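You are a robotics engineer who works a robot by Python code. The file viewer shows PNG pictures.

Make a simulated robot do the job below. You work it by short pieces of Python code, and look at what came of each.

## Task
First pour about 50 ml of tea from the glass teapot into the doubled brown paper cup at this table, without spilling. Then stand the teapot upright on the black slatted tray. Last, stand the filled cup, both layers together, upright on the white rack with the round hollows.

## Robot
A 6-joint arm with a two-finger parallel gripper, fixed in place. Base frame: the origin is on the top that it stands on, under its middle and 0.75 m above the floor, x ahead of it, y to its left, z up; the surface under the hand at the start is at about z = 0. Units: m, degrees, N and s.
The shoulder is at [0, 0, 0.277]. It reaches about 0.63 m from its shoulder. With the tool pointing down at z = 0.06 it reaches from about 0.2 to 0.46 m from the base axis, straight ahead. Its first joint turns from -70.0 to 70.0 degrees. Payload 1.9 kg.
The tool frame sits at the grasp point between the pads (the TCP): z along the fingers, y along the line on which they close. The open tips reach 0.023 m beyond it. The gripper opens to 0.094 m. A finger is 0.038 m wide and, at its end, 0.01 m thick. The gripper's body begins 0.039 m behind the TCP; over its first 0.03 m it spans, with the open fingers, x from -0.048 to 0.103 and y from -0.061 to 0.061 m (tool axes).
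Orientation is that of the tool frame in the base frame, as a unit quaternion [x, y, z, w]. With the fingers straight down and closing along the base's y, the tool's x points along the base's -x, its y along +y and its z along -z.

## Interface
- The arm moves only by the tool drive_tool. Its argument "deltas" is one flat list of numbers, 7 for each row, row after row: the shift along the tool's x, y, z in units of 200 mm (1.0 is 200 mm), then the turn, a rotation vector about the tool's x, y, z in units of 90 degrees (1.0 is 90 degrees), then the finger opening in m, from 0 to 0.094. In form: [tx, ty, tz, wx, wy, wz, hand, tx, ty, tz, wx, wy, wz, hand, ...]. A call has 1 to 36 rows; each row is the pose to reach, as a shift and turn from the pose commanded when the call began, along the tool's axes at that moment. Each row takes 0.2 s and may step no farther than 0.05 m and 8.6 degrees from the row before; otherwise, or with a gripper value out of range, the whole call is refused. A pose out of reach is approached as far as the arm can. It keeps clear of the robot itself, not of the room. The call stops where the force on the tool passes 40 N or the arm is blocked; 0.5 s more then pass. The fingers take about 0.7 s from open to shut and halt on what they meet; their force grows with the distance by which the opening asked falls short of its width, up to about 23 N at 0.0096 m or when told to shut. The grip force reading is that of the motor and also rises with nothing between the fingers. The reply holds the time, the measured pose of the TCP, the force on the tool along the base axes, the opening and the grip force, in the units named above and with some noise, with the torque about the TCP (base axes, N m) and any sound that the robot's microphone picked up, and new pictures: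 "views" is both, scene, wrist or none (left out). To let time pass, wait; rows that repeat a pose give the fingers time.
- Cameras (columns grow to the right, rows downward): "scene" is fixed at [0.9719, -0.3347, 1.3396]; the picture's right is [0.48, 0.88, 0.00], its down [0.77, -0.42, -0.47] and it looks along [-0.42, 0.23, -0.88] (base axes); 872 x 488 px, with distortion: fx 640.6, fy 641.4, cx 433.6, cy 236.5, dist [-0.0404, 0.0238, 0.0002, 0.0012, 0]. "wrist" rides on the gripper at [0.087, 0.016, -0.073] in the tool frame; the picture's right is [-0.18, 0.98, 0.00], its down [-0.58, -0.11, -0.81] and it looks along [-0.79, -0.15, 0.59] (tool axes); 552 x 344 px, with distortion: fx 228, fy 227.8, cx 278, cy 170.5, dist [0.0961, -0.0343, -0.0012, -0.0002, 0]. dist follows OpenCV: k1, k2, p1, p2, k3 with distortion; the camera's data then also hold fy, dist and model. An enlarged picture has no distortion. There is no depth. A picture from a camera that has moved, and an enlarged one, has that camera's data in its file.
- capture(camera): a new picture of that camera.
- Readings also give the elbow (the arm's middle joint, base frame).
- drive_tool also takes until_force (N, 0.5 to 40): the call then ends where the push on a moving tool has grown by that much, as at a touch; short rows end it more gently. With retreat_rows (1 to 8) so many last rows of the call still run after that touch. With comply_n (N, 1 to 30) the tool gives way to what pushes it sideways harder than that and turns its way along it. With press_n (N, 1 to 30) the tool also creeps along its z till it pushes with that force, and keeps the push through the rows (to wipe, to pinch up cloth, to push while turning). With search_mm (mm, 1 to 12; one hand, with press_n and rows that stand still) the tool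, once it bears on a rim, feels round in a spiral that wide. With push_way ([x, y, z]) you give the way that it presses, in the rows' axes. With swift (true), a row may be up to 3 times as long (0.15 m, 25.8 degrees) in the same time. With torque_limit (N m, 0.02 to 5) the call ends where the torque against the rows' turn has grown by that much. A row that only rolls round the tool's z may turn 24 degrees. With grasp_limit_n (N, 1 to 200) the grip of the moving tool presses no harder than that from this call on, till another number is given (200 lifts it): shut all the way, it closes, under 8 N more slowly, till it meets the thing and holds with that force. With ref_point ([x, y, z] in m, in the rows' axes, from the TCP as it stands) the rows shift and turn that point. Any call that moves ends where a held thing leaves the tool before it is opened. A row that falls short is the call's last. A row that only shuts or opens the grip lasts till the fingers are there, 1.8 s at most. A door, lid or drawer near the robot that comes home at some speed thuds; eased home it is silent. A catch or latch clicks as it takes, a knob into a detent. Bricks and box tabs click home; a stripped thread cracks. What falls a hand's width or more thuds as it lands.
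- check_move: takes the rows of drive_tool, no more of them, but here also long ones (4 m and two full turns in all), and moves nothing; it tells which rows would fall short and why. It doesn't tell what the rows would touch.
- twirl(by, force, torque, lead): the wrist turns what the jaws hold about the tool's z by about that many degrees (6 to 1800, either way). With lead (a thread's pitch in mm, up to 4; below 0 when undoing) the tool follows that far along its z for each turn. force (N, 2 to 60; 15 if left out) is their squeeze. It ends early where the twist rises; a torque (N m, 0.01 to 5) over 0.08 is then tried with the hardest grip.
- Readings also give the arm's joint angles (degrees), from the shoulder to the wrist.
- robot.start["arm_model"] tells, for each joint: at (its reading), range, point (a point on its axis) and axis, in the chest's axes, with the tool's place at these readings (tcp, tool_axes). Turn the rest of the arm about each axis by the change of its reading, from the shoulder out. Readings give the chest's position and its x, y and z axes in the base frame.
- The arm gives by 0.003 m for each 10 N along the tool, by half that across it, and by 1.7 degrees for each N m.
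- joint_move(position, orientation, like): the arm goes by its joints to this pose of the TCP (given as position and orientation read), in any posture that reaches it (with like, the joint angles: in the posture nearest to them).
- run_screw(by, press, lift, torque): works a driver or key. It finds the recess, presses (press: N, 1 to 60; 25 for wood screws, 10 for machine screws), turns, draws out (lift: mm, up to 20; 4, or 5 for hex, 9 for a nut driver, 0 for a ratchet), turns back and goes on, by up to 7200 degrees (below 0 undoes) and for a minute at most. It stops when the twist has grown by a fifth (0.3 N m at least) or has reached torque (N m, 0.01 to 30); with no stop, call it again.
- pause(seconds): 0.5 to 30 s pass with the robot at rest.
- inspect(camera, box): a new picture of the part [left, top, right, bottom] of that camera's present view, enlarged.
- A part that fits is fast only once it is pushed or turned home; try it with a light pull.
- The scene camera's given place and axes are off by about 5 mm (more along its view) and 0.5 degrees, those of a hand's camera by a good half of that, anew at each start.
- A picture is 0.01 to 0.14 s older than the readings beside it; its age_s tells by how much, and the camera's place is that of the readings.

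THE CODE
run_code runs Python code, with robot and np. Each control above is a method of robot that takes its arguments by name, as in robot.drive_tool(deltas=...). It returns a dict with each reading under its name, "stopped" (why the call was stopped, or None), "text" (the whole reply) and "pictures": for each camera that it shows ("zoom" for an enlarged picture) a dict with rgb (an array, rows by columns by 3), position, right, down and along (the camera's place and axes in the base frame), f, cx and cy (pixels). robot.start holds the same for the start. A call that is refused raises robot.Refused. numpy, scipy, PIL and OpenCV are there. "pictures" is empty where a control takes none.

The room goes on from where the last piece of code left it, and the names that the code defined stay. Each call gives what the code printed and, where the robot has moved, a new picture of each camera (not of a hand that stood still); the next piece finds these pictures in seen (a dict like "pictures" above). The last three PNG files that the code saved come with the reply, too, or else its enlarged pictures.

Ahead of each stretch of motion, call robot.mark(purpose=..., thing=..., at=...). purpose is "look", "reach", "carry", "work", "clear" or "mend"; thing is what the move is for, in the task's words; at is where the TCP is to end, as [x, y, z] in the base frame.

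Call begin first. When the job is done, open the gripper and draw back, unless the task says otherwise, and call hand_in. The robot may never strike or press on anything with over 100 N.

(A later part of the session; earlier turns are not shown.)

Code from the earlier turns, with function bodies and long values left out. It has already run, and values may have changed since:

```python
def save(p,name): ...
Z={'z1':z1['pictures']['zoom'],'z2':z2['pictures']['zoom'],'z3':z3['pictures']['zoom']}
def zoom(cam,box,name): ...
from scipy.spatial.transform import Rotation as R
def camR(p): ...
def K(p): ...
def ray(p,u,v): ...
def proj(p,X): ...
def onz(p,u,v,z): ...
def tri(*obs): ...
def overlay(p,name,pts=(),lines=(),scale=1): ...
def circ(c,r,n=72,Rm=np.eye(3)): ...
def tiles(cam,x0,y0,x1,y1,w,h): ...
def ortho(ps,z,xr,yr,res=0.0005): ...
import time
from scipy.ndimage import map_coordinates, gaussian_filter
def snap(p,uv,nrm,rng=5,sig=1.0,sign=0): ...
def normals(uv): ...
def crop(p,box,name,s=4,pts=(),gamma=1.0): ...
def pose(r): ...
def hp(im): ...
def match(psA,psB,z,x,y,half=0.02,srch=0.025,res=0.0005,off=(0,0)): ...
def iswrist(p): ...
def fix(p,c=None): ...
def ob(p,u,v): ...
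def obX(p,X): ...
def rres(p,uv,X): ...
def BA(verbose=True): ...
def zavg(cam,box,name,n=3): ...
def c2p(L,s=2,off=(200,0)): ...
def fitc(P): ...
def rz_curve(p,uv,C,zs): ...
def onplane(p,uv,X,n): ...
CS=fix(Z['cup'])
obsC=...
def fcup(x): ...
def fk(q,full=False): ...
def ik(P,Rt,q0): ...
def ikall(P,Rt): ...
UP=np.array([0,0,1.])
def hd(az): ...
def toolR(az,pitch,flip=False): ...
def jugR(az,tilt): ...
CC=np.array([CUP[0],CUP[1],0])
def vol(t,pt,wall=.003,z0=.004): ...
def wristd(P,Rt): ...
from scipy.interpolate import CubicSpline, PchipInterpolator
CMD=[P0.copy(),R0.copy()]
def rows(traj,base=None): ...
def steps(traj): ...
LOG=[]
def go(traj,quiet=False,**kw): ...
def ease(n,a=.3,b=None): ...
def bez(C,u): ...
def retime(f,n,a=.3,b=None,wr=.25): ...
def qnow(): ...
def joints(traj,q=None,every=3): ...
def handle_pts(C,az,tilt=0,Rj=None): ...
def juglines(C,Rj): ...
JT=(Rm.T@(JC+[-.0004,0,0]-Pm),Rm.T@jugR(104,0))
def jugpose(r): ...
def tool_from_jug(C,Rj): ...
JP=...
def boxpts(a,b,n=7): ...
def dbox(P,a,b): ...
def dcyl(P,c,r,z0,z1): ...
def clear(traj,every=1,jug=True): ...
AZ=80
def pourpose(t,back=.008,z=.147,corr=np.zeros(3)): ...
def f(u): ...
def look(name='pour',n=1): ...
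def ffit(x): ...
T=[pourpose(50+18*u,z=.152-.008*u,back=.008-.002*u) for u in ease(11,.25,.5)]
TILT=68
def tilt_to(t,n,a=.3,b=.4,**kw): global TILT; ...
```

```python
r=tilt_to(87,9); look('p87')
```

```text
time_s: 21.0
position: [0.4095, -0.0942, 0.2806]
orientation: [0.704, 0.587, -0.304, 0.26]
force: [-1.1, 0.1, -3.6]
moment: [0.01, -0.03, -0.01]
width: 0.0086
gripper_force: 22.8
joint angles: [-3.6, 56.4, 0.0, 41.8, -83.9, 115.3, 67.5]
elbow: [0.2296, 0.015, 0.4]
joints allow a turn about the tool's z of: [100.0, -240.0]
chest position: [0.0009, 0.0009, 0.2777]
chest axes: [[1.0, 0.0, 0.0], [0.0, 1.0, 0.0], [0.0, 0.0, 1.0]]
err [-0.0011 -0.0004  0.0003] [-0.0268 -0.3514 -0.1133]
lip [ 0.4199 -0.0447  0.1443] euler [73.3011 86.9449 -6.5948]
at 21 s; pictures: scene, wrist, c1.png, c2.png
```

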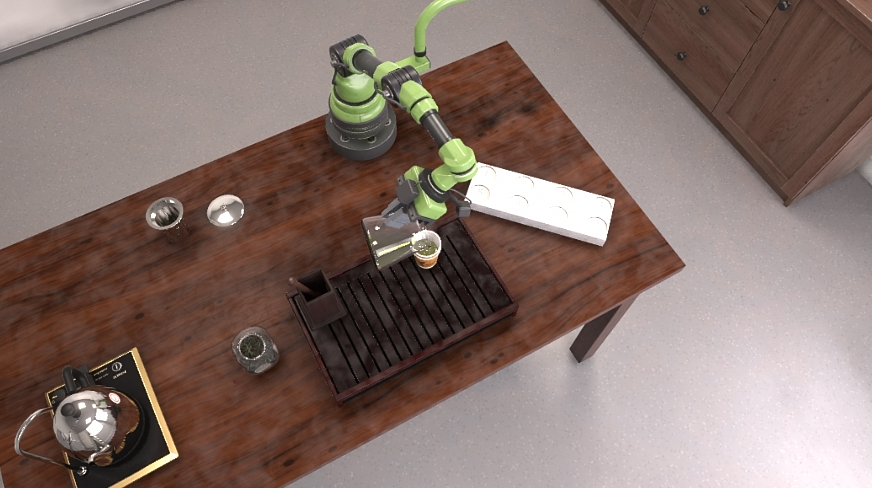

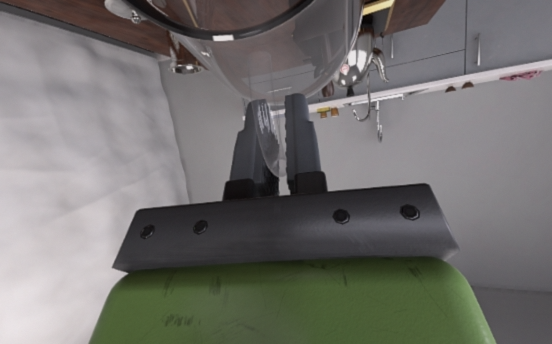

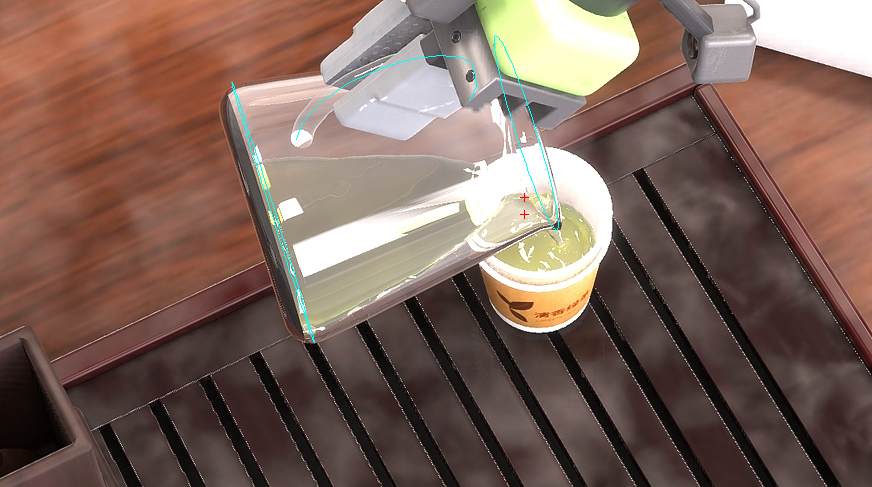

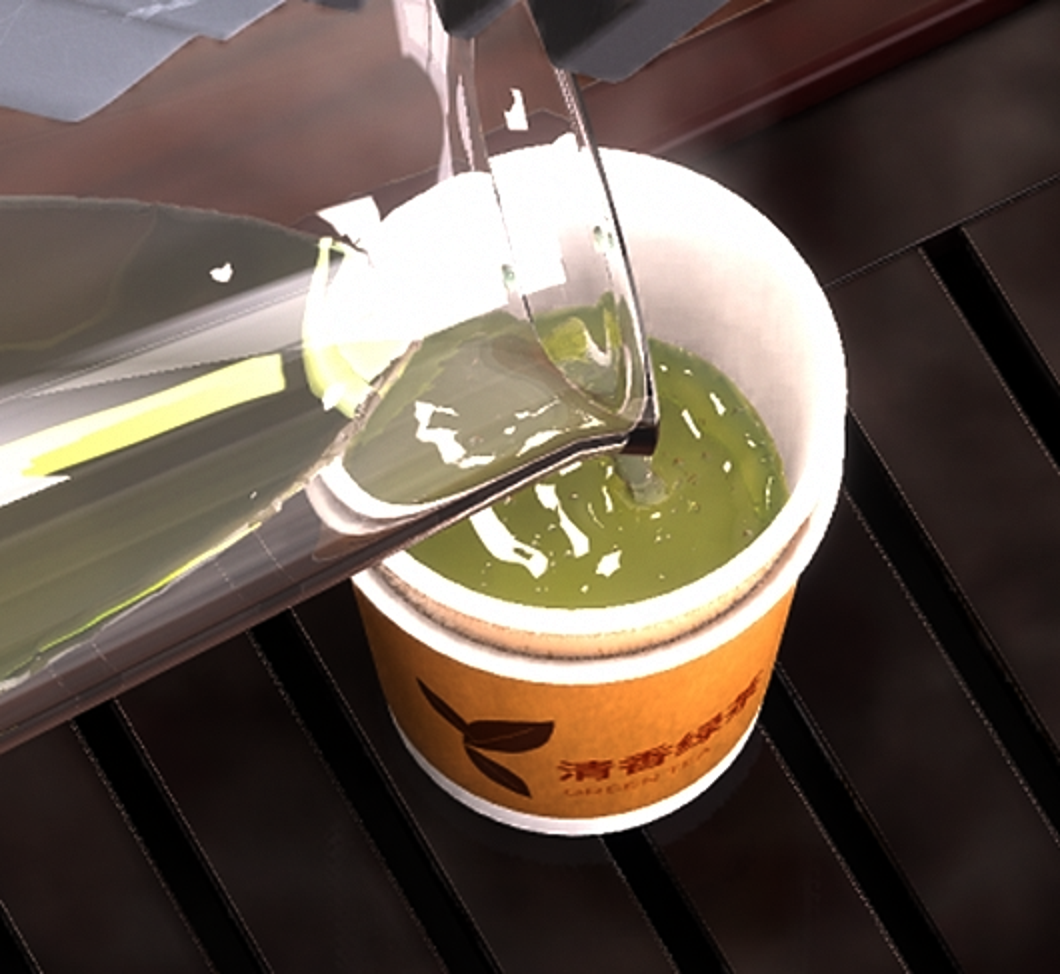

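```python
from scipy.optimize import brentq
def rin(z): return .0237+(z-.0677)*.096-.0003
def level(p,pts,C=None,dz=0):
    C=CC if C is None else C
    return np.array([brentq(lambda z:np.linalg.norm(onz(p,*q,z+dz)[:2]-C[:2])-rin(z),.06,min(np.arange(.06,.14,.002),key=lambda z:np.linalg.norm(onz(p,*q,z+dz)[:2]-C[:2])-rin(z))) for q in pts])
zf=level(CS,obsC['floor'][0][1][2:6]); print('floor',zf); ZF=zf.mean()
def cupvol(z): return np.pi/3*(z-ZF)*(rin(ZF)**2+rin(ZF)*rin(z)+rin(z)**2)*1e6
zl=level(CS,c2p([(660,340),(700,357),(740,390)],2,(150,0))); print(zl,cupvol(zl))
p=zavg('scene',[400,222,452,276],'p87b',1); crop(p,(150,0,680,487),'c2.png',2,gamma=1.5)
```

```text
floor [0.0811 0.0804 0.081  0.0818]
[0.0938 0.0945 0.0945] [25.4996 26.9324 26.9266]
at 23 s; pictures: c2.png
```

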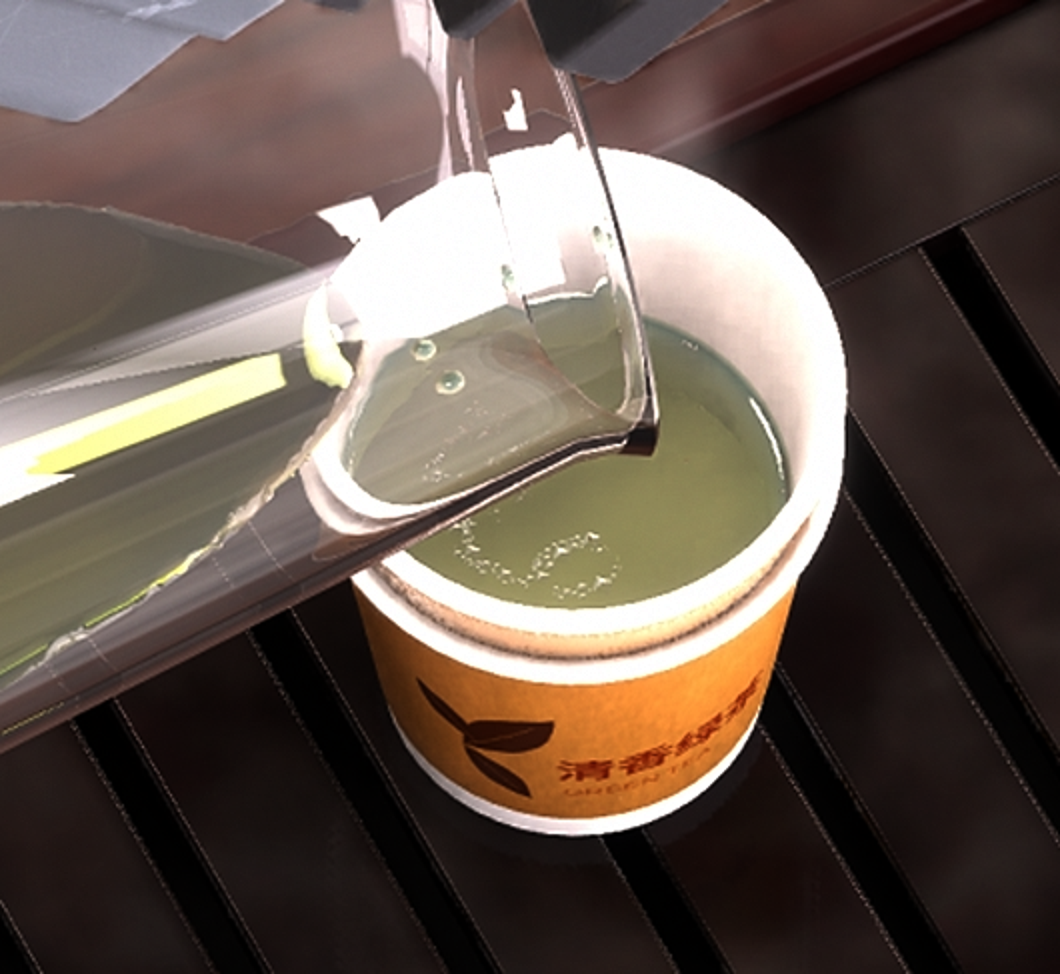

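```python
def autolevel(p,angs=(95,105,115,125,132)):
    p=fix(p); im=gaussian_filter(p['rgb'][...,0].astype(float),.7); out=[]
    zs=np.arange(.085,.122,.0001)
    for a in angs:
        uv=proj(p,CC+np.outer(rin(zs),hd(a))+np.outer(zs,UP)); v=map_coordinates(im,[uv[:,1],uv[:,0]],order=1)
        g=gaussian_filter(np.gradient(v),4); out.append(zs[np.argmax(g)])
    out=np.array(out); return out,cupvol(out)
print(autolevel(Z['p87b']))
zl=level(CS,c2p([(650,320),(700,344),(740,373)],2,(150,0))); print(zl,cupvol(zl),'full',cupvol(.129))
for t in np.arange(81,93,1.): print(t,[round(vol(t,pt,w,z0),1) for pt,w,z0 in(((.0393,.12),.003,.008),((.0375,.105),.003,.008),((.0395,.1),.002,.007))])
```

```text
(array([0.0939, 0.0979, 0.0978, 0.0978, 0.0979]), array([25.7218, 34.287 , 34.0698, 34.0698, 34.287 ]))
[0.0974 0.0972 0.0979] [33.1701 32.8456 34.261 ] full 109.82537038742925
81.0 [np.float64(87.4), np.float64(83.7), np.float64(75.4)]
82.0 [np.float64(79.1), np.float64(77.2), np.float64(69.5)]
83.0 [np.float64(71.1), np.float64(70.9), np.float64(63.7)]
84.0 [np.float64(63.4), np.float64(64.7), np.float64(58.1)]
85.0 [np.float64(56.0), np.float64(58.8), np.float64(52.7)]
86.0 [np.float64(48.9), np.float64(53.0), np.float64(47.4)]
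87.0 [np.float64(42.1), np.float64(47.5), np.float64(42.3)]
88.0 [np.float64(35.6), np.float64(42.1), np.float64(37.4)]
89.0 [np.float64(29.5), np.float64(36.9), np.float64(32.6)]
90.0 [np.float64(23.8), np.float64(31.9), np.float64(28.1)]
91.0 [np.float64(18.5), np.float64(27.2), np.float64(23.8)]
92.0 [np.float64(13.7), np.float64(22.7), np.float64(19.7)]
at 23 s; pictures: none, as the robot has not moved
```

```python
r=tilt_to(89.8,5); time.sleep(4); look('p90'); print(autolevel(Z['p90c'],(95,105,115,120,125)))
```

```text
time_s: 24.6
position: [0.4113, -0.0874, 0.2831]
orientation: [0.696, 0.58, -0.324, 0.274]
force: [0.2, 0.5, -2.4]
moment: [0.1, -0.01, 0.0]
width: 0.0086
gripper_force: 22.9
joint angles: [-5.2, 58.1, 0.0, 39.4, -88.6, 119.2, 65.6]
elbow: [0.2286, 0.019, 0.3897]
joints allow a turn about the tool's z of: [100.0, -240.0]
chest position: [0.0009, 0.0009, 0.2777]
chest axes: [[1.0, 0.0, 0.0], [0.0, 1.0, 0.0], [0.0, 0.0, 1.0]]
err [-0.0004 -0.0002  0.0005] [-0.2272 -0.1046 -0.2353]
lip [ 0.42   -0.045   0.1443] euler [-12.3519  89.857  -92.1169]
(array([0.1054, 0.1054, 0.1054, 0.1054, 0.1054]), array([51.0338, 51.0338, 51.0338, 51.0338, 51.0338]))
at 25 s; pictures: scene, wrist, c1.png, c2.png
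```

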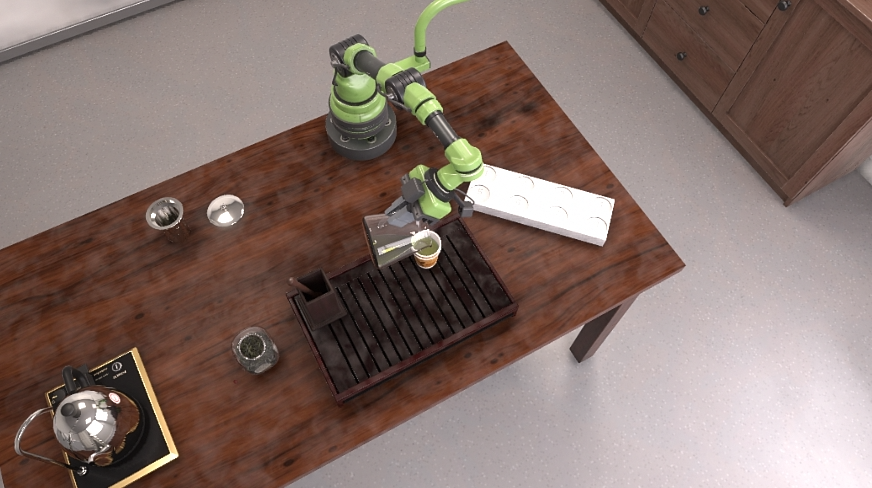

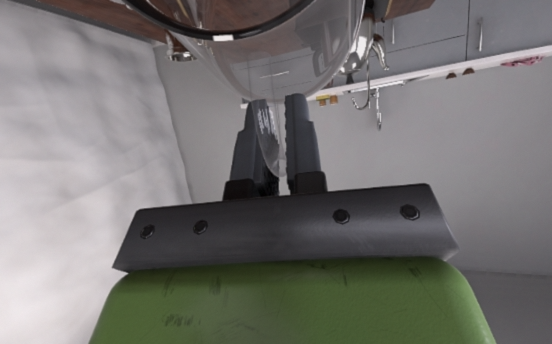

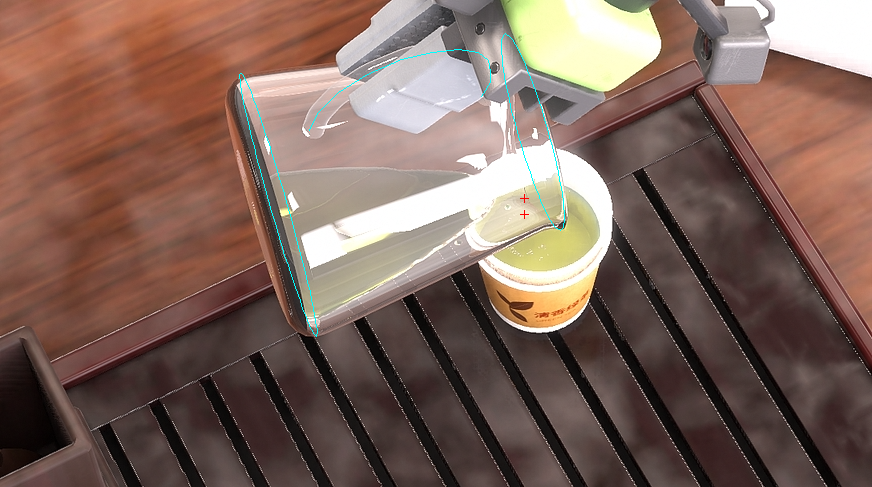

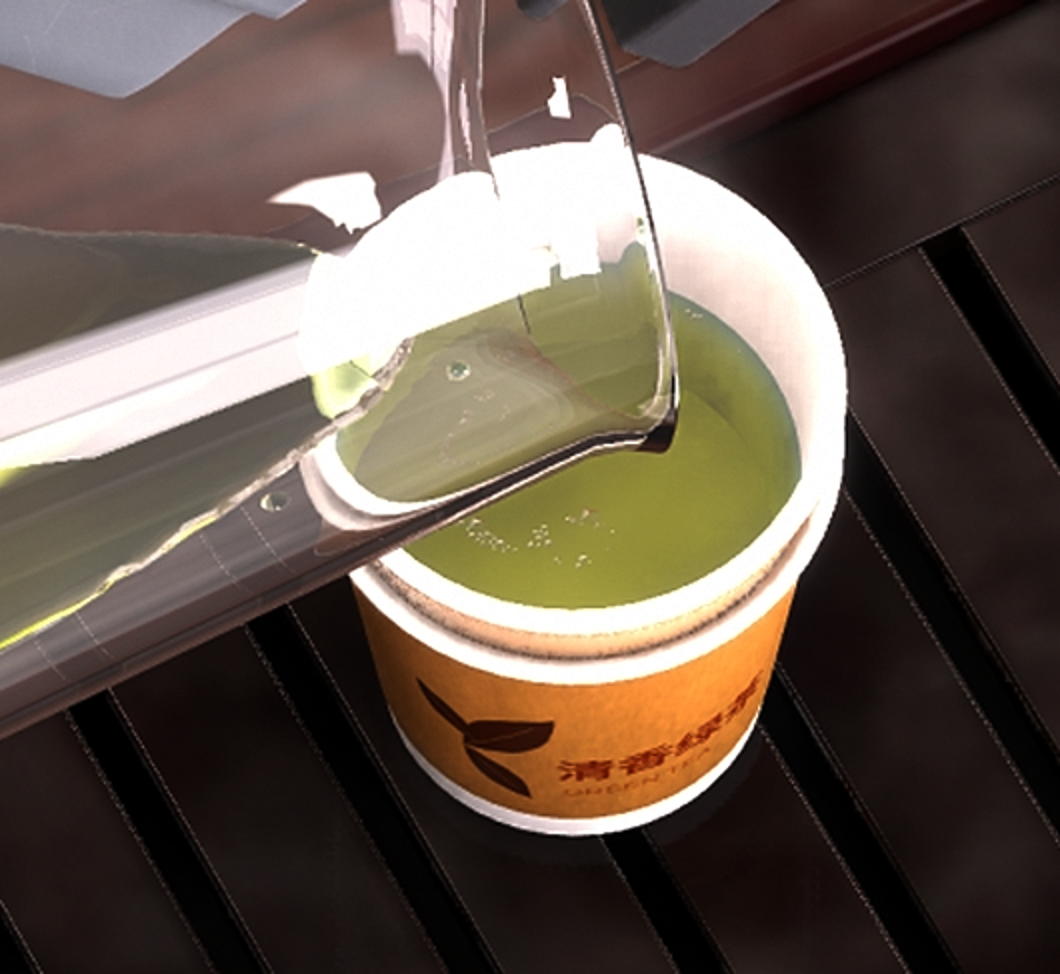

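```python
JD=np.array([.49,-.16,.0535]); AZD=0
def jstate(t,**k):
    p=pourpose(t,**k); return np.r_[p[0]+p[1]@JT[0],AZ,t]
way=[jstate(89.8,z=.144,back=.006),jstate(78,z=.145,back=.006),jstate(64,z=.152,back=.007),
     [.397,-.165,.108,69,46],[.425,-.16,.098,42,23],[.468,-.16,.085,13,6],[.487,-.16,.072,1.5,.5],[*(JD+[0,0,.007]),AZD,0]]
way=np.array(way); d=np.linalg.norm(np.diff(way,axis=0)*[1,1,1,.002,.002],axis=1); tt=np.r_[0,np.cumsum(d)]/d.sum(); sp=PchipInterpolator(tt,way)
def f(u):
    c=sp(u); return (*tool_from_jug(c[:3],jugR(c[3],c[4])),0.0)
T3=retime(f,28,.2,.3); print(steps(T3)); clear(T3,2); joints(T3); print(robot.check_move(deltas=rows(T3))['text'])
```

```text
(np.float64(0.015426378544695677), np.float64(6.69739159890853))
0 lip [ 0.42  -0.044  0.144] tilt 90 tray 0.083 cup 0.013 holder 0.081 stick 0.113
2 lip [ 0.42  -0.044  0.144] tilt 86 tray 0.078 cup 0.013 holder 0.078 stick 0.109
4 lip [ 0.42  -0.044  0.145] tilt 77 tray 0.063 cup 0.014 holder 0.069 stick 0.098
6 lip [ 0.42  -0.045  0.152] tilt 65 tray 0.047 cup 0.021 holder 0.055 stick 0.085
8 lip [ 0.428 -0.046  0.147] tilt 54 tray 0.024 cup 0.011 holder 0.047 stick 0.080
10 lip [ 0.443 -0.052  0.149] tilt 45 tray 0.011 cup 0.009 holder 0.044 stick 0.045
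12 lip [ 0.464 -0.065  0.164] tilt 36 tray 0.013 cup 0.017 holder 0.040 stick 0.019
14 lip [ 0.487 -0.083  0.177] tilt 27 tray 0.017 cup 0.025 holder 0.038 stick 0.003
16 lip [ 0.505 -0.104  0.186] tilt 20 tray 0.019 cup 0.032 holder 0.035 stick 0.001
18 lip [ 0.521 -0.125  0.192] tilt 13 tray 0.020 cup 0.036 holder 0.019 stick 0.015
20 lip [ 0.534 -0.143  0.194] tilt 7 tray 0.020 cup 0.042 holder 0.012 stick 0.031
22 lip [ 0.541 -0.154  0.192] tilt 2 tray 0.017 cup 0.047 holder 0.013 stick 0.043
24 lip [ 0.546 -0.159  0.183] tilt 0 tray 0.008 cup 0.051 holder 0.021 stick 0.050
26 lip [ 0.547 -0.16   0.176] tilt 0 tray 0.001 cup 0.048 holder 0.023 stick 0.051
27 lip [ 0.547 -0.16   0.176] tilt 0 tray 0.001 cup 0.048 holder 0.023 stick 0.051
0 [ 0.412 -0.088  0.282] [ -5.  58.  40. -88. 119.  66.] 0.0
3 [ 0.409 -0.105  0.276] [ -1.  55.  44. -77. 110.  68.] 0.0
6 [ 0.402 -0.142  0.259] [ 10.  51.  48. -55.  98.  64.] 0.0
9 [ 0.397 -0.164  0.222] [ 19.  55.  47. -38.  93.  64.] 0.0
12 [ 0.391 -0.183  0.209] [ 27.  56.  48. -22.  91.  67.] 0.0
15 [ 0.39  -0.191  0.197] [32. 54. 59. -4. 76. 77.] 0.0
18 [ 0.39  -0.187  0.18 ] [34. 49. 77. 20. 53. 84.] 0.0
21 [ 0.398 -0.172  0.16 ] [32. 47. 92. 55. 30. 77.] 0.0
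24 [ 0.407 -0.16   0.141] [28. 49. 98. 94. 21. 52.] 0.0
27 [ 0.408 -0.159  0.133] [ 28.  51.  98. 100.  21.  46.] 0.0
every row is in reach
at 25 s; pictures: scene, wrist
```

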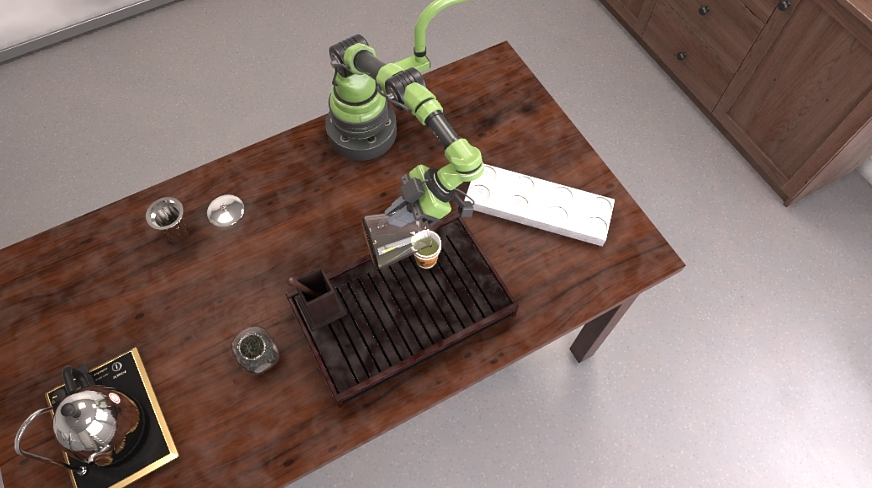

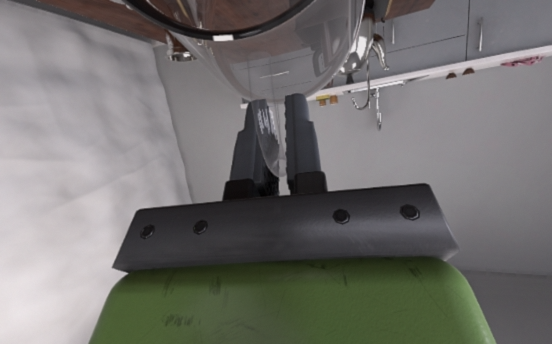

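```python
way=[jstate(89.8,z=.144,back=.006),jstate(78,z=.147,back=.006),jstate(64,z=.162,back=.007),
     [.402,-.152,.137,63,47],[.432,-.143,.131,36,26],[.470,-.147,.108,11,8],[.488,-.157,.080,1,.5],[*(JD+[0,0,.007]),AZD,0]]
way=np.array(way); d=np.linalg.norm(np.diff(way,axis=0)*[1,1,1,.002,.002],axis=1); tt=np.r_[0,np.cumsum(d)]/d.sum(); sp=PchipInterpolator(tt,way)
T3=retime(f,28,.2,.3); print(steps(T3)); clear(T3,2); joints(T3,every=2);
```

```text
(np.float64(0.013196830239664588), np.float64(6.714472624260822))
0 lip [ 0.42  -0.044  0.144] tilt 90 tray 0.083 cup 0.013 holder 0.081 stick 0.113
2 lip [ 0.42  -0.044  0.144] tilt 86 tray 0.078 cup 0.013 holder 0.078 stick 0.109
4 lip [ 0.42  -0.044  0.148] tilt 77 tray 0.065 cup 0.017 holder 0.069 stick 0.098
6 lip [ 0.42  -0.045  0.161] tilt 65 tray 0.057 cup 0.029 holder 0.057 stick 0.085
8 lip [ 0.436 -0.041  0.167] tilt 54 tray 0.045 cup 0.020 holder 0.053 stick 0.086
10 lip [ 0.459 -0.043  0.175] tilt 46 tray 0.040 cup 0.014 holder 0.056 stick 0.075
12 lip [ 0.483 -0.055  0.19 ] tilt 38 tray 0.043 cup 0.015 holder 0.056 stick 0.054
14 lip [ 0.505 -0.073  0.204] tilt 30 tray 0.047 cup 0.015 holder 0.054 stick 0.038
16 lip [ 0.522 -0.094  0.214] tilt 22 tray 0.049 cup 0.017 holder 0.051 stick 0.028
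18 lip [ 0.534 -0.116  0.217] tilt 14 tray 0.047 cup 0.023 holder 0.048 stick 0.038
20 lip [ 0.542 -0.135  0.214] tilt 7 tray 0.040 cup 0.032 holder 0.031 stick 0.050
22 lip [ 0.545 -0.151  0.203] tilt 2 tray 0.028 cup 0.044 holder 0.024 stick 0.056
24 lip [ 0.547 -0.159  0.184] tilt 0 tray 0.009 cup 0.050 holder 0.023 stick 0.052
26 lip [ 0.547 -0.16   0.176] tilt 0 tray 0.001 cup 0.048 holder 0.023 stick 0.051
27 lip [ 0.547 -0.16   0.176] tilt 0 tray 0.001 cup 0.048 holder 0.023 stick 0.051
0 [ 0.412 -0.088  0.282] [ -5.  58.  40. -88. 119.  66.] 0.0
2 [ 0.41  -0.096  0.279] [ -3.  56.  42. -83. 115.  67.] 0.0
4 [ 0.407 -0.117  0.273] [  2.  53.  46. -70. 106.  68.] 0.0
6 [ 0.402 -0.142  0.268] [ 10.  51.  45. -56. 101.  62.] 0.0
8 [ 0.402 -0.151  0.255] [ 15.  55.  39. -48. 105.  60.] 0.0
10 [ 0.4   -0.155  0.246] [ 19.  56.  38. -40. 106.  66.] 0.0
12 [ 0.398 -0.162  0.241] [ 23.  55.  41. -29. 100.  74.] 0.0
14 [ 0.398 -0.166  0.236] [ 26.  51.  51. -17.  88.  85.] 0.0
16 [ 0.397 -0.167  0.226] [29. 47. 64. -2. 72. 94.] 0.0
18 [ 0.398 -0.165  0.21 ] [30. 44. 78. 14. 52. 99.] 0.0
20 [ 0.401 -0.159  0.189] [29. 43. 90. 37. 33. 95.] 0.0
22 [ 0.405 -0.157  0.164] [28. 45. 97. 73. 22. 71.] 0.0
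24 [ 0.408 -0.159  0.141] [28. 49. 98. 96. 21. 51.] 0.0
26 [ 0.408 -0.159  0.133] [ 28.  51.  98. 100.  21.  46.] 0.0
27 [ 0.408 -0.159  0.133] [ 28.  51.  98. 100.  21.  46.] 0.0
at 25 s; pictures: none, as the robot has not moved
```

```python
way[3:6,1]-=[.006,.007,.004]
d=np.linalg.norm(np.diff(way,axis=0)*[1,1,1,.002,.002],axis=1); tt=np.r_[0,np.cumsum(d)]/d.sum(); sp=PchipInterpolator(tt,way)
T3=retime(f,30,.2,.35); print(steps(T3)); clear(T3,4)
robot.mark(purpose='carry',thing='glass teapot',at=tool_from_jug(JD,jugR(AZD,0))[0].tolist())
r=go(T3); C,Rj=jugpose(r); print(C,R.from_matrix(Rj).as_euler('ZYX',degrees=True))
p=zavg('scene',[340,215,470,345],'jd',1); overlay(fix(p),'c1.png',[],juglines(C,Rj),1)
p=zavg('scene',[400,222,452,276],'cupf',2); crop(p,(150,0,680,487),'c2.png',2,gamma=1.5); print(autolevel(p,(100,120,140,160,180,200)))
```

```text
(np.float64(0.012644571597201908), np.float64(6.493734740374651))
0 lip [ 0.42  -0.044  0.144] tilt 90 tray 0.083 cup 0.013 holder 0.081 stick 0.113
4 lip [ 0.42  -0.044  0.147] tilt 78 tray 0.067 cup 0.016 holder 0.071 stick 0.100
8 lip [ 0.431 -0.044  0.167] tilt 56 tray 0.047 cup 0.024 holder 0.051 stick 0.082
12 lip [ 0.476 -0.058  0.186] tilt 40 tray 0.042 cup 0.020 holder 0.049 stick 0.055
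16 lip [ 0.517 -0.094  0.211] tilt 25 tray 0.049 cup 0.023 holder 0.045 stick 0.024
20 lip [ 0.539 -0.132  0.216] tilt 10 tray 0.043 cup 0.033 holder 0.036 stick 0.041
24 lip [ 0.546 -0.155  0.197] tilt 1 tray 0.022 cup 0.048 holder 0.024 stick 0.054
28 lip [ 0.547 -0.16   0.176] tilt 0 tray 0.001 cup 0.048 holder 0.023 stick 0.051
29 lip [ 0.547 -0.16   0.176] tilt 0 tray 0.001 cup 0.048 holder 0.023 stick 0.051
time_s: 32.4
position: [0.4087, -0.1598, 0.1329]
orientation: [0.939, 0.001, 0.344, 0.0]
force: [0.2, -0.6, -2.7]
moment: [-0.01, 0.25, -0.01]
width: 0.0086
gripper_force: 23.2
joint angles: [27.9, 50.7, 0.0, 98.1, 101.9, 21.2, 44.4]
elbow: [0.1875, -0.0987, 0.4196]
joints allow a turn about the tool's z of: [120.0, -220.0]
chest position: [0.0009, 0.0009, 0.2777]
chest axes: [[1.0, 0.0, 0.0], [0.0, 1.0, 0.0], [0.0, 0.0, 1.0]]
err [ 0.0005 -0.0005  0.0002] [-0.0443 -0.4269  0.2836]
[ 0.491  -0.1601  0.0613] [ 0.2838 -0.4268 -0.0453]
(array([0.1052, 0.1051, 0.1052, 0.1041, 0.1052, 0.1049]), array([50.5755, 50.3465, 50.5755, 48.0661, 50.5755, 49.8891]))
at 32 s; pictures: scene, wrist, c1.png, c2.png
```

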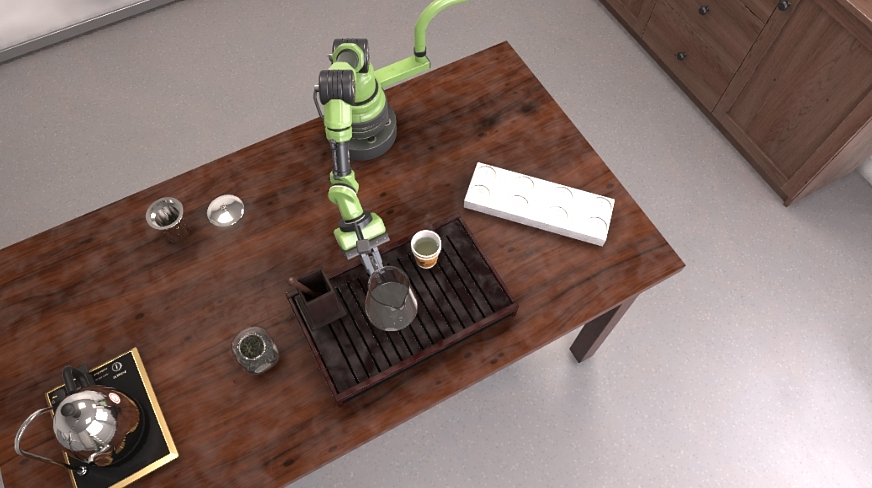

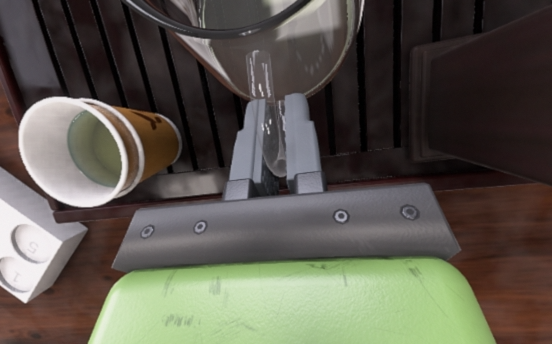

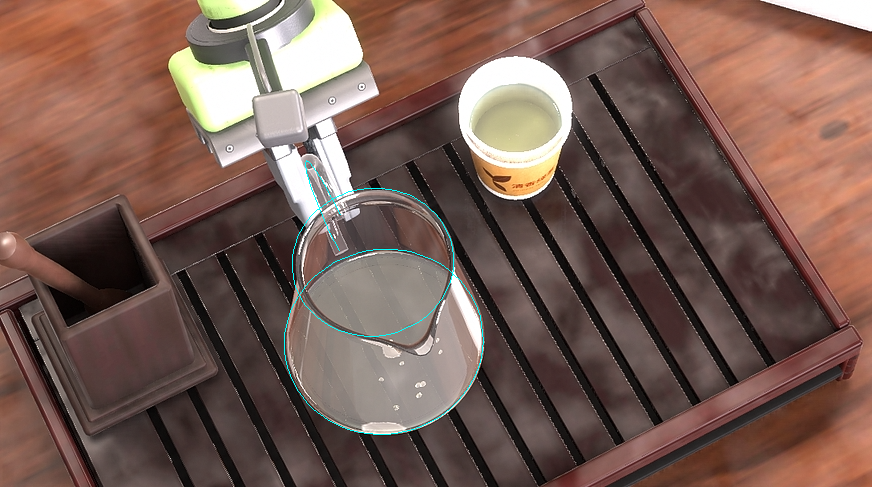

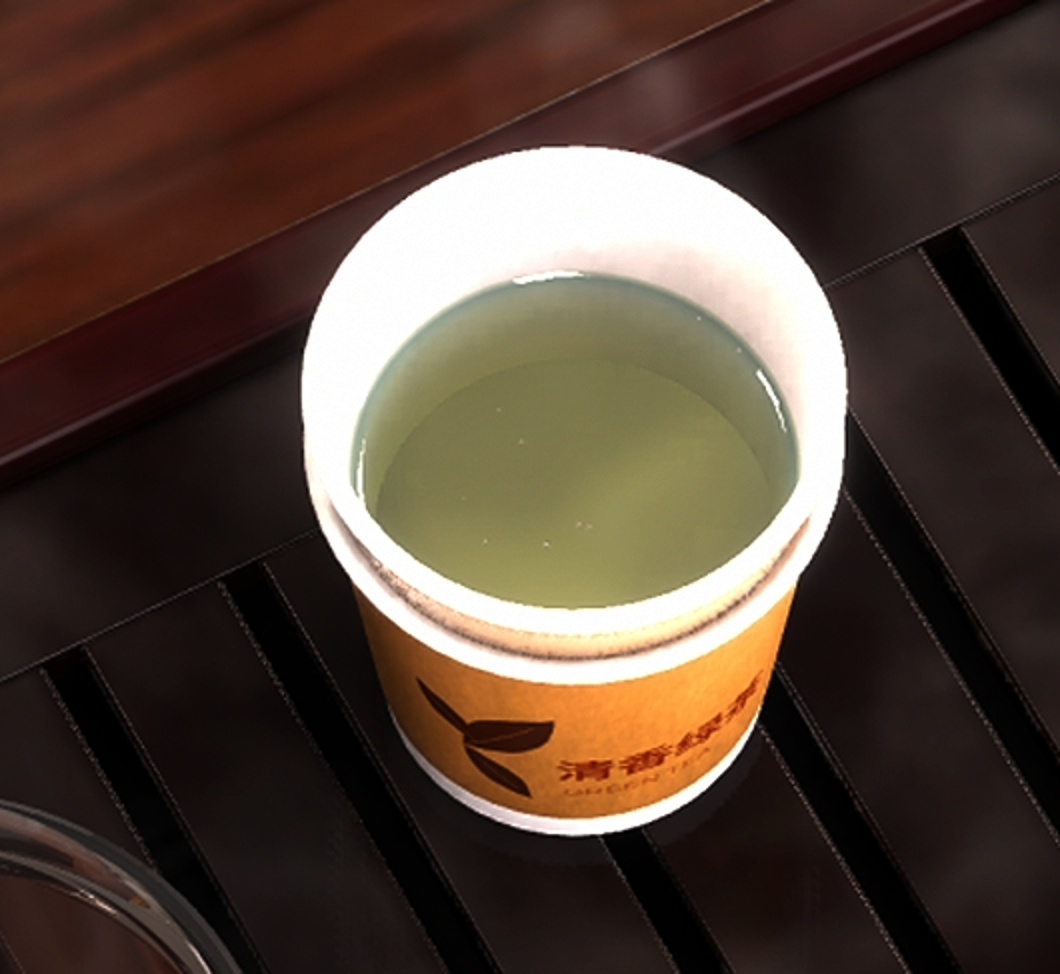

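```python
Wd=seen['wrist']; zavg('wrist',[5,85,200,215],'cupw2',2); zavg('wrist',[0,200,120,310],'rackw2',1)
T=[(CMD[0]-UP*d,CMD[1],0.0) for d in (.002,.0045,.0062,.0074,.0084,.0093,.0102,.011)]
r=go(T,until_force=3); C,Rj=jugpose(r); print(r['stopped'],C,R.from_matrix(Rj).as_euler('ZYX',degrees=True))
```

```text
time_s: 34.4
position: [0.4088, -0.159, 0.1266]
orientation: [0.94, -0.001, 0.342, 0.001]
force: [-0.3, 0.1, -1.4]
moment: [0.0, 0.14, -0.02]
width: 0.0086
gripper_force: 22.6
joint angles: [27.9, 51.9, 0.0, 98.0, 104.5, 21.5, 41.6]
elbow: [0.1945, -0.1025, 0.416]
joints allow a turn about the tool's z of: [130.0, -210.0]
chest position: [0.0009, 0.0009, 0.2777]
chest axes: [[1.0, 0.0, 0.0], [0.0, 1.0, 0.0], [0.0, 0.0, 1.0]]
stopped in row 8: the force on the tool changed by as much as was asked; the commanded pose now lies on the row's line, as far along as the tool got
err [0.0006 0.0003 0.0049] [-0.0736 -0.1723  0.0292]
stopped in row 8: the force on the tool changed by as much as was asked; the commanded pose now lies on the row's line, as far along as the tool got [ 0.4908 -0.1598  0.0546] [ 0.0293 -0.1723 -0.0736]
at 34 s; pictures: scene, wrist, 092_zoom.png, 093_zoom.png, 094_zoom.png
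```

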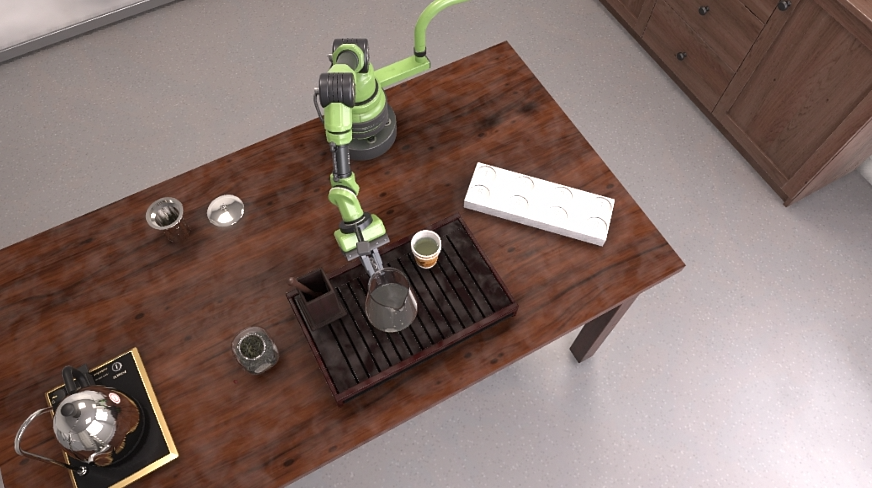

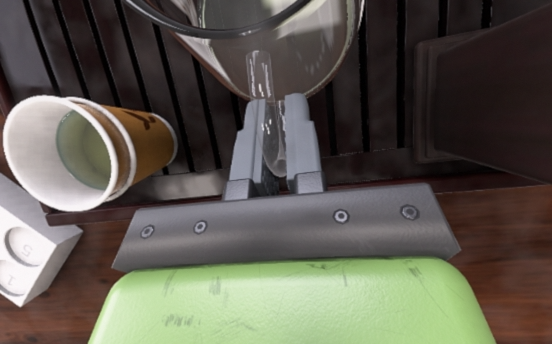

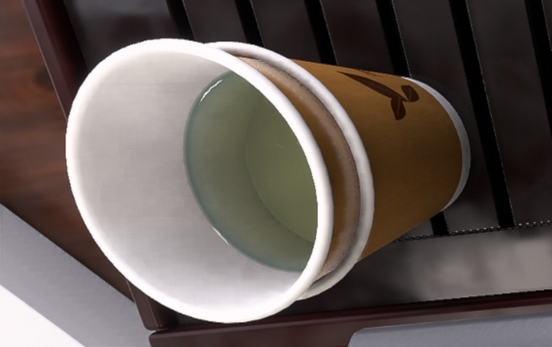

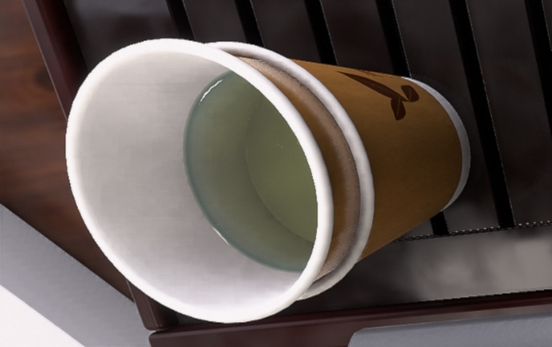

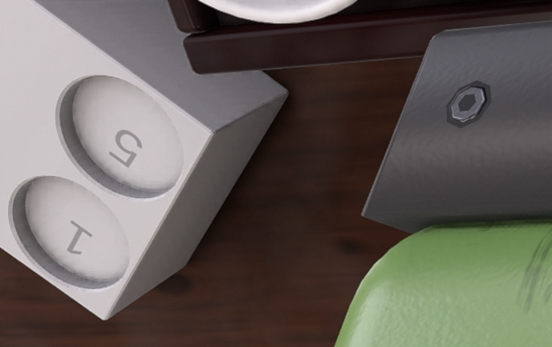

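```python
H5=np.array([.32,.1601,.0321]);H1=np.array([.2808,.2016,.0321]);H6=np.array([.3887,.2255,.0321]);H2=np.array([.3492,.2667,.0321])
def cuplines(C,Rm=np.eye(3)): return [circ(C+Rm@[0,0,z-.0535],r,Rm=Rm) for z,r in((.1279,.0322),(.1137,.0321),(.0535,.0237),(.1052,rin(.1052)))]
overlay(fix(Z['cupw2']),'c1.png',[],cuplines(CC+UP*.0535),2)
overlay(fix(Z['rackw2']),'c2.png',[],[circ(H5,.0261),circ(H1,.0261),circ(H1-UP*.006,.0261)],2)
AZC=20;PC=42; Rc=toolR(AZC,PC,True); CONT=np.array([.0142,0,.008]); Pc=CC+UP*.1137-Rc@CONT; print(Pc)
Pa=CMD[0].copy(); Pend=Pc-.025*Rc[:,2]
way=np.array([[*Pa,0,50,.03],[*(Pa+[-.025,0,.018]),0,50,.04],[.352,-.150,.165,2,48,.06],[.338,-.108,.172,11,45,.08],[*(Pc-.075*Rc[:,2]+[0,-.004,0]),18.5,42.5,.088],[*(Pc-.048*Rc[:,2]),20,42,.088],[*Pend,AZC,PC,.088]])
d=np.linalg.norm(np.diff(way[:,:3],axis=0),axis=1); tt=np.r_[0,np.cumsum(d)]/d.sum(); sp=PchipInterpolator(tt,way)
def f(u):
    c=sp(u); return c[:3],toolR(c[3],c[4],True),float(c[5])
T4=retime(f,16,.25,.35); print(steps(T4)); joints(T4)
def handpts(p,r,w):
    F=boxpts([-.019,w/2,-.039],[.019,w/2+.014,.023],8); return p+np.vstack([F,F*[1,-1,1],boxpts([-.048,-.061,-.09],[.03,.061,-.039],9),boxpts([.03,0,-.1],[.103,.035,-.055])])@r.T
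from scipy.spatial import cKDTree
Cj,Rj=jugpose(LOG[-1]); tree=cKDTree(Cj+JP@Rj.T)
for i,t in enumerate(T4+[(Pc,Rc,.088)]):
    P=handpts(*t); print(i,'jug %.3f cup %.3f holder %.3f'%(tree.query(P)[0].min(),dcyl(P,CC,.0325,.05,.13),dbox(P,[.383,-.335,0],[.45,-.254,.175])))
```

```text
[ 0.4066 -0.0436  0.1085]
(np.float64(0.020676725608486105), np.float64(3.429377897293915))
0 [ 0.408 -0.159  0.127] [ 28.  52.  98. 103.  22.  43.] 0.0
3 [ 0.373 -0.158  0.152] [ 31.  43. 110. 106.  25.  35.] 0.0
6 [ 0.341 -0.126  0.171] [ 32.  36. 123. 110.  35.  18.] 0.0
9 [ 0.347 -0.078  0.165] [ 26.  37. 126. 112.  42.   8.] 0.0
12 [ 0.38  -0.053  0.134] [ 20.  47. 118. 117.  44.   4.] 0.0
15 [ 0.389 -0.05   0.125] [ 19.  49. 116. 118.  43.   5.] 0.0
0 jug 0.008 cup 0.047 holder 0.034
1 jug 0.014 cup 0.052 holder 0.034
2 jug 0.018 cup 0.056 holder 0.035
3 jug 0.021 cup 0.055 holder 0.045
4 jug 0.032 cup 0.055 holder 0.060
5 jug 0.038 cup 0.052 holder 0.068
6 jug 0.039 cup 0.050 holder 0.082
7 jug 0.039 cup 0.051 holder 0.096
8 jug 0.039 cup 0.048 holder 0.110
9 jug 0.041 cup 0.042 holder 0.120
10 jug 0.047 cup 0.034 holder 0.127
11 jug 0.049 cup 0.022 holder 0.129
12 jug 0.043 cup 0.014 holder 0.129
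13 jug 0.039 cup 0.012 holder 0.129
14 jug 0.038 cup 0.012 holder 0.129
15 jug 0.038 cup 0.012 holder 0.129
16 jug 0.031 cup 0.012 holder 0.129
at 34 s; pictures: c1.png, c2.png
```

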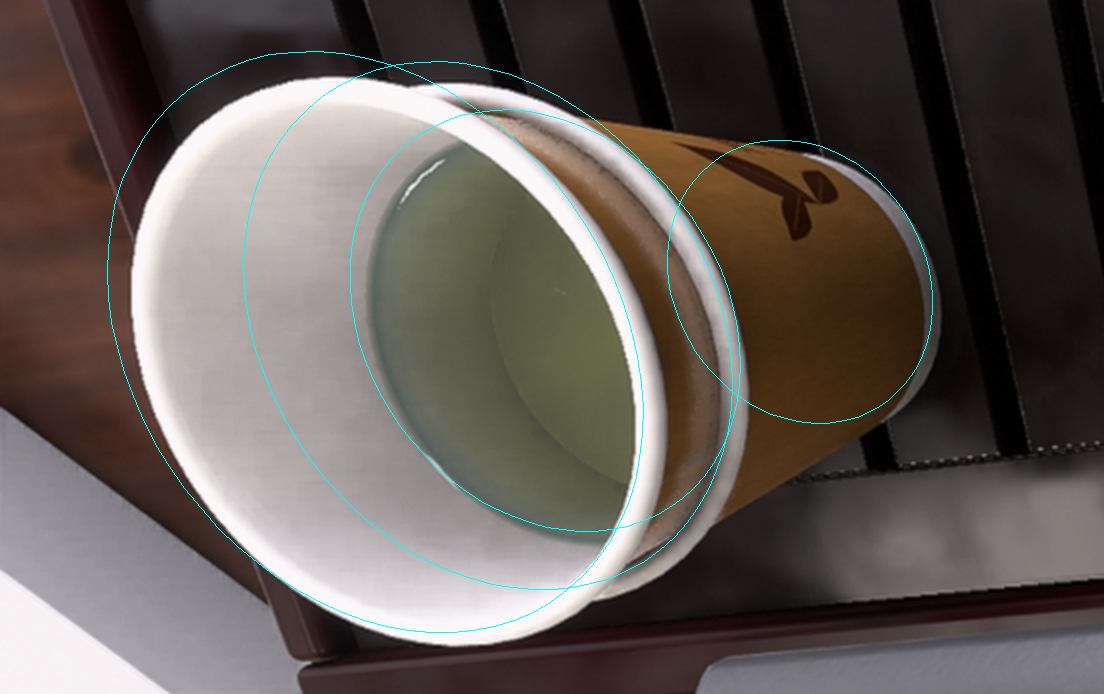

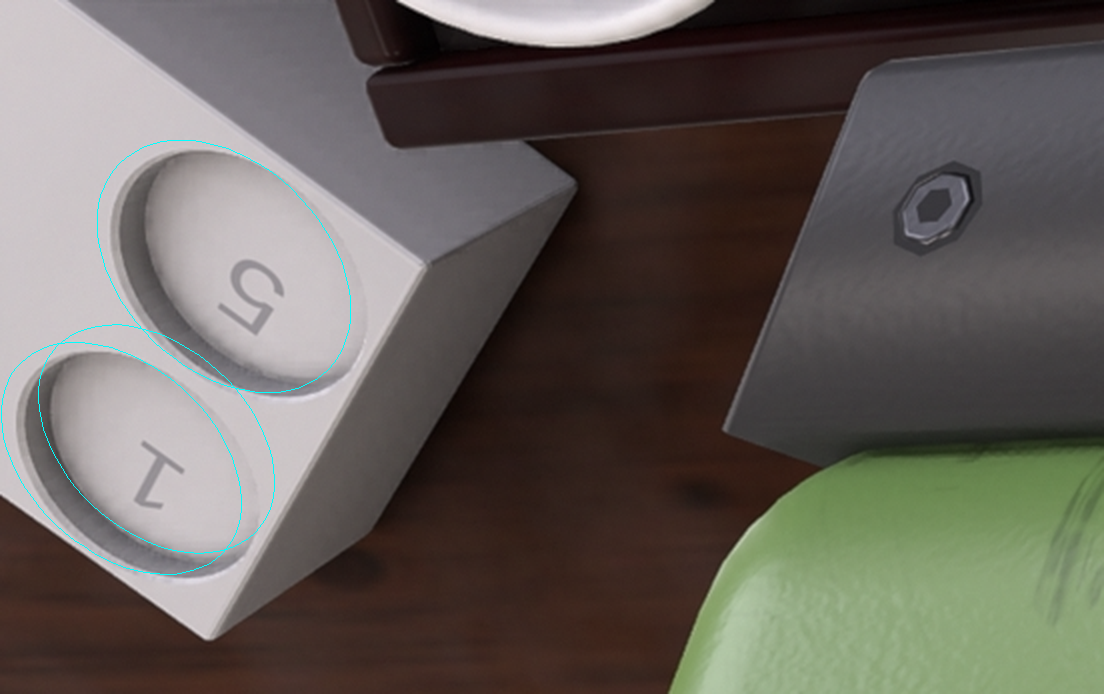

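```python
robot.mark(purpose='clear',thing='glass teapot',at=Pa.tolist())
r=go([(CMD[0],CMD[1],.03)],quiet=True); print(r['stopped'],r['width'],r['force'],r['position'])
robot.mark(purpose='reach',thing='doubled paper cup',at=Pc.tolist())
r=go(T4)
p=zavg('wrist',[150,0,400,156],'cupw3',3); overlay(fix(p),'c1.png',[],cuplines(CC+UP*.0535),2)
p=zavg('scene',[350,200,480,340],'pre',1); overlay(fix(p),'c2.png',pose(r)[0]+np.array([[sx*.0186,sy*(r['width']/2+.0008),.023] for sx in(1,-1) for sy in (-1,1)])@pose(r)[1].T,[],1)
```

```text
None 0.0294 [0.4, 0.8, 0.1] [0.4075, -0.1596, 0.124]
time_s: 39.2
position: [0.3897, -0.0508, 0.1234]
orientation: [0.9, 0.158, 0.4, -0.072]
force: [0.4, -0.4, -0.8]
moment: [0.02, 0.02, 0.02]
width: 0.0866
gripper_force: 0.0
joint angles: [18.8, 49.8, 0.0, 115.2, 118.4, 43.1, 4.5]
elbow: [0.2014, -0.0671, 0.4219]
joints allow a turn about the tool's z of: [160.0, -170.0]
chest position: [0.0009, 0.0009, 0.2777]
chest axes: [[1.0, 0.0, 0.0], [0.0, 1.0, 0.0], [0.0, 0.0, 1.0]]
err [ 0.0006 -0.0009 -0.0018] [ 0.1577  0.1028 -0.0041]
at 39 s; pictures: scene, wrist, c1.png, c2.png
```

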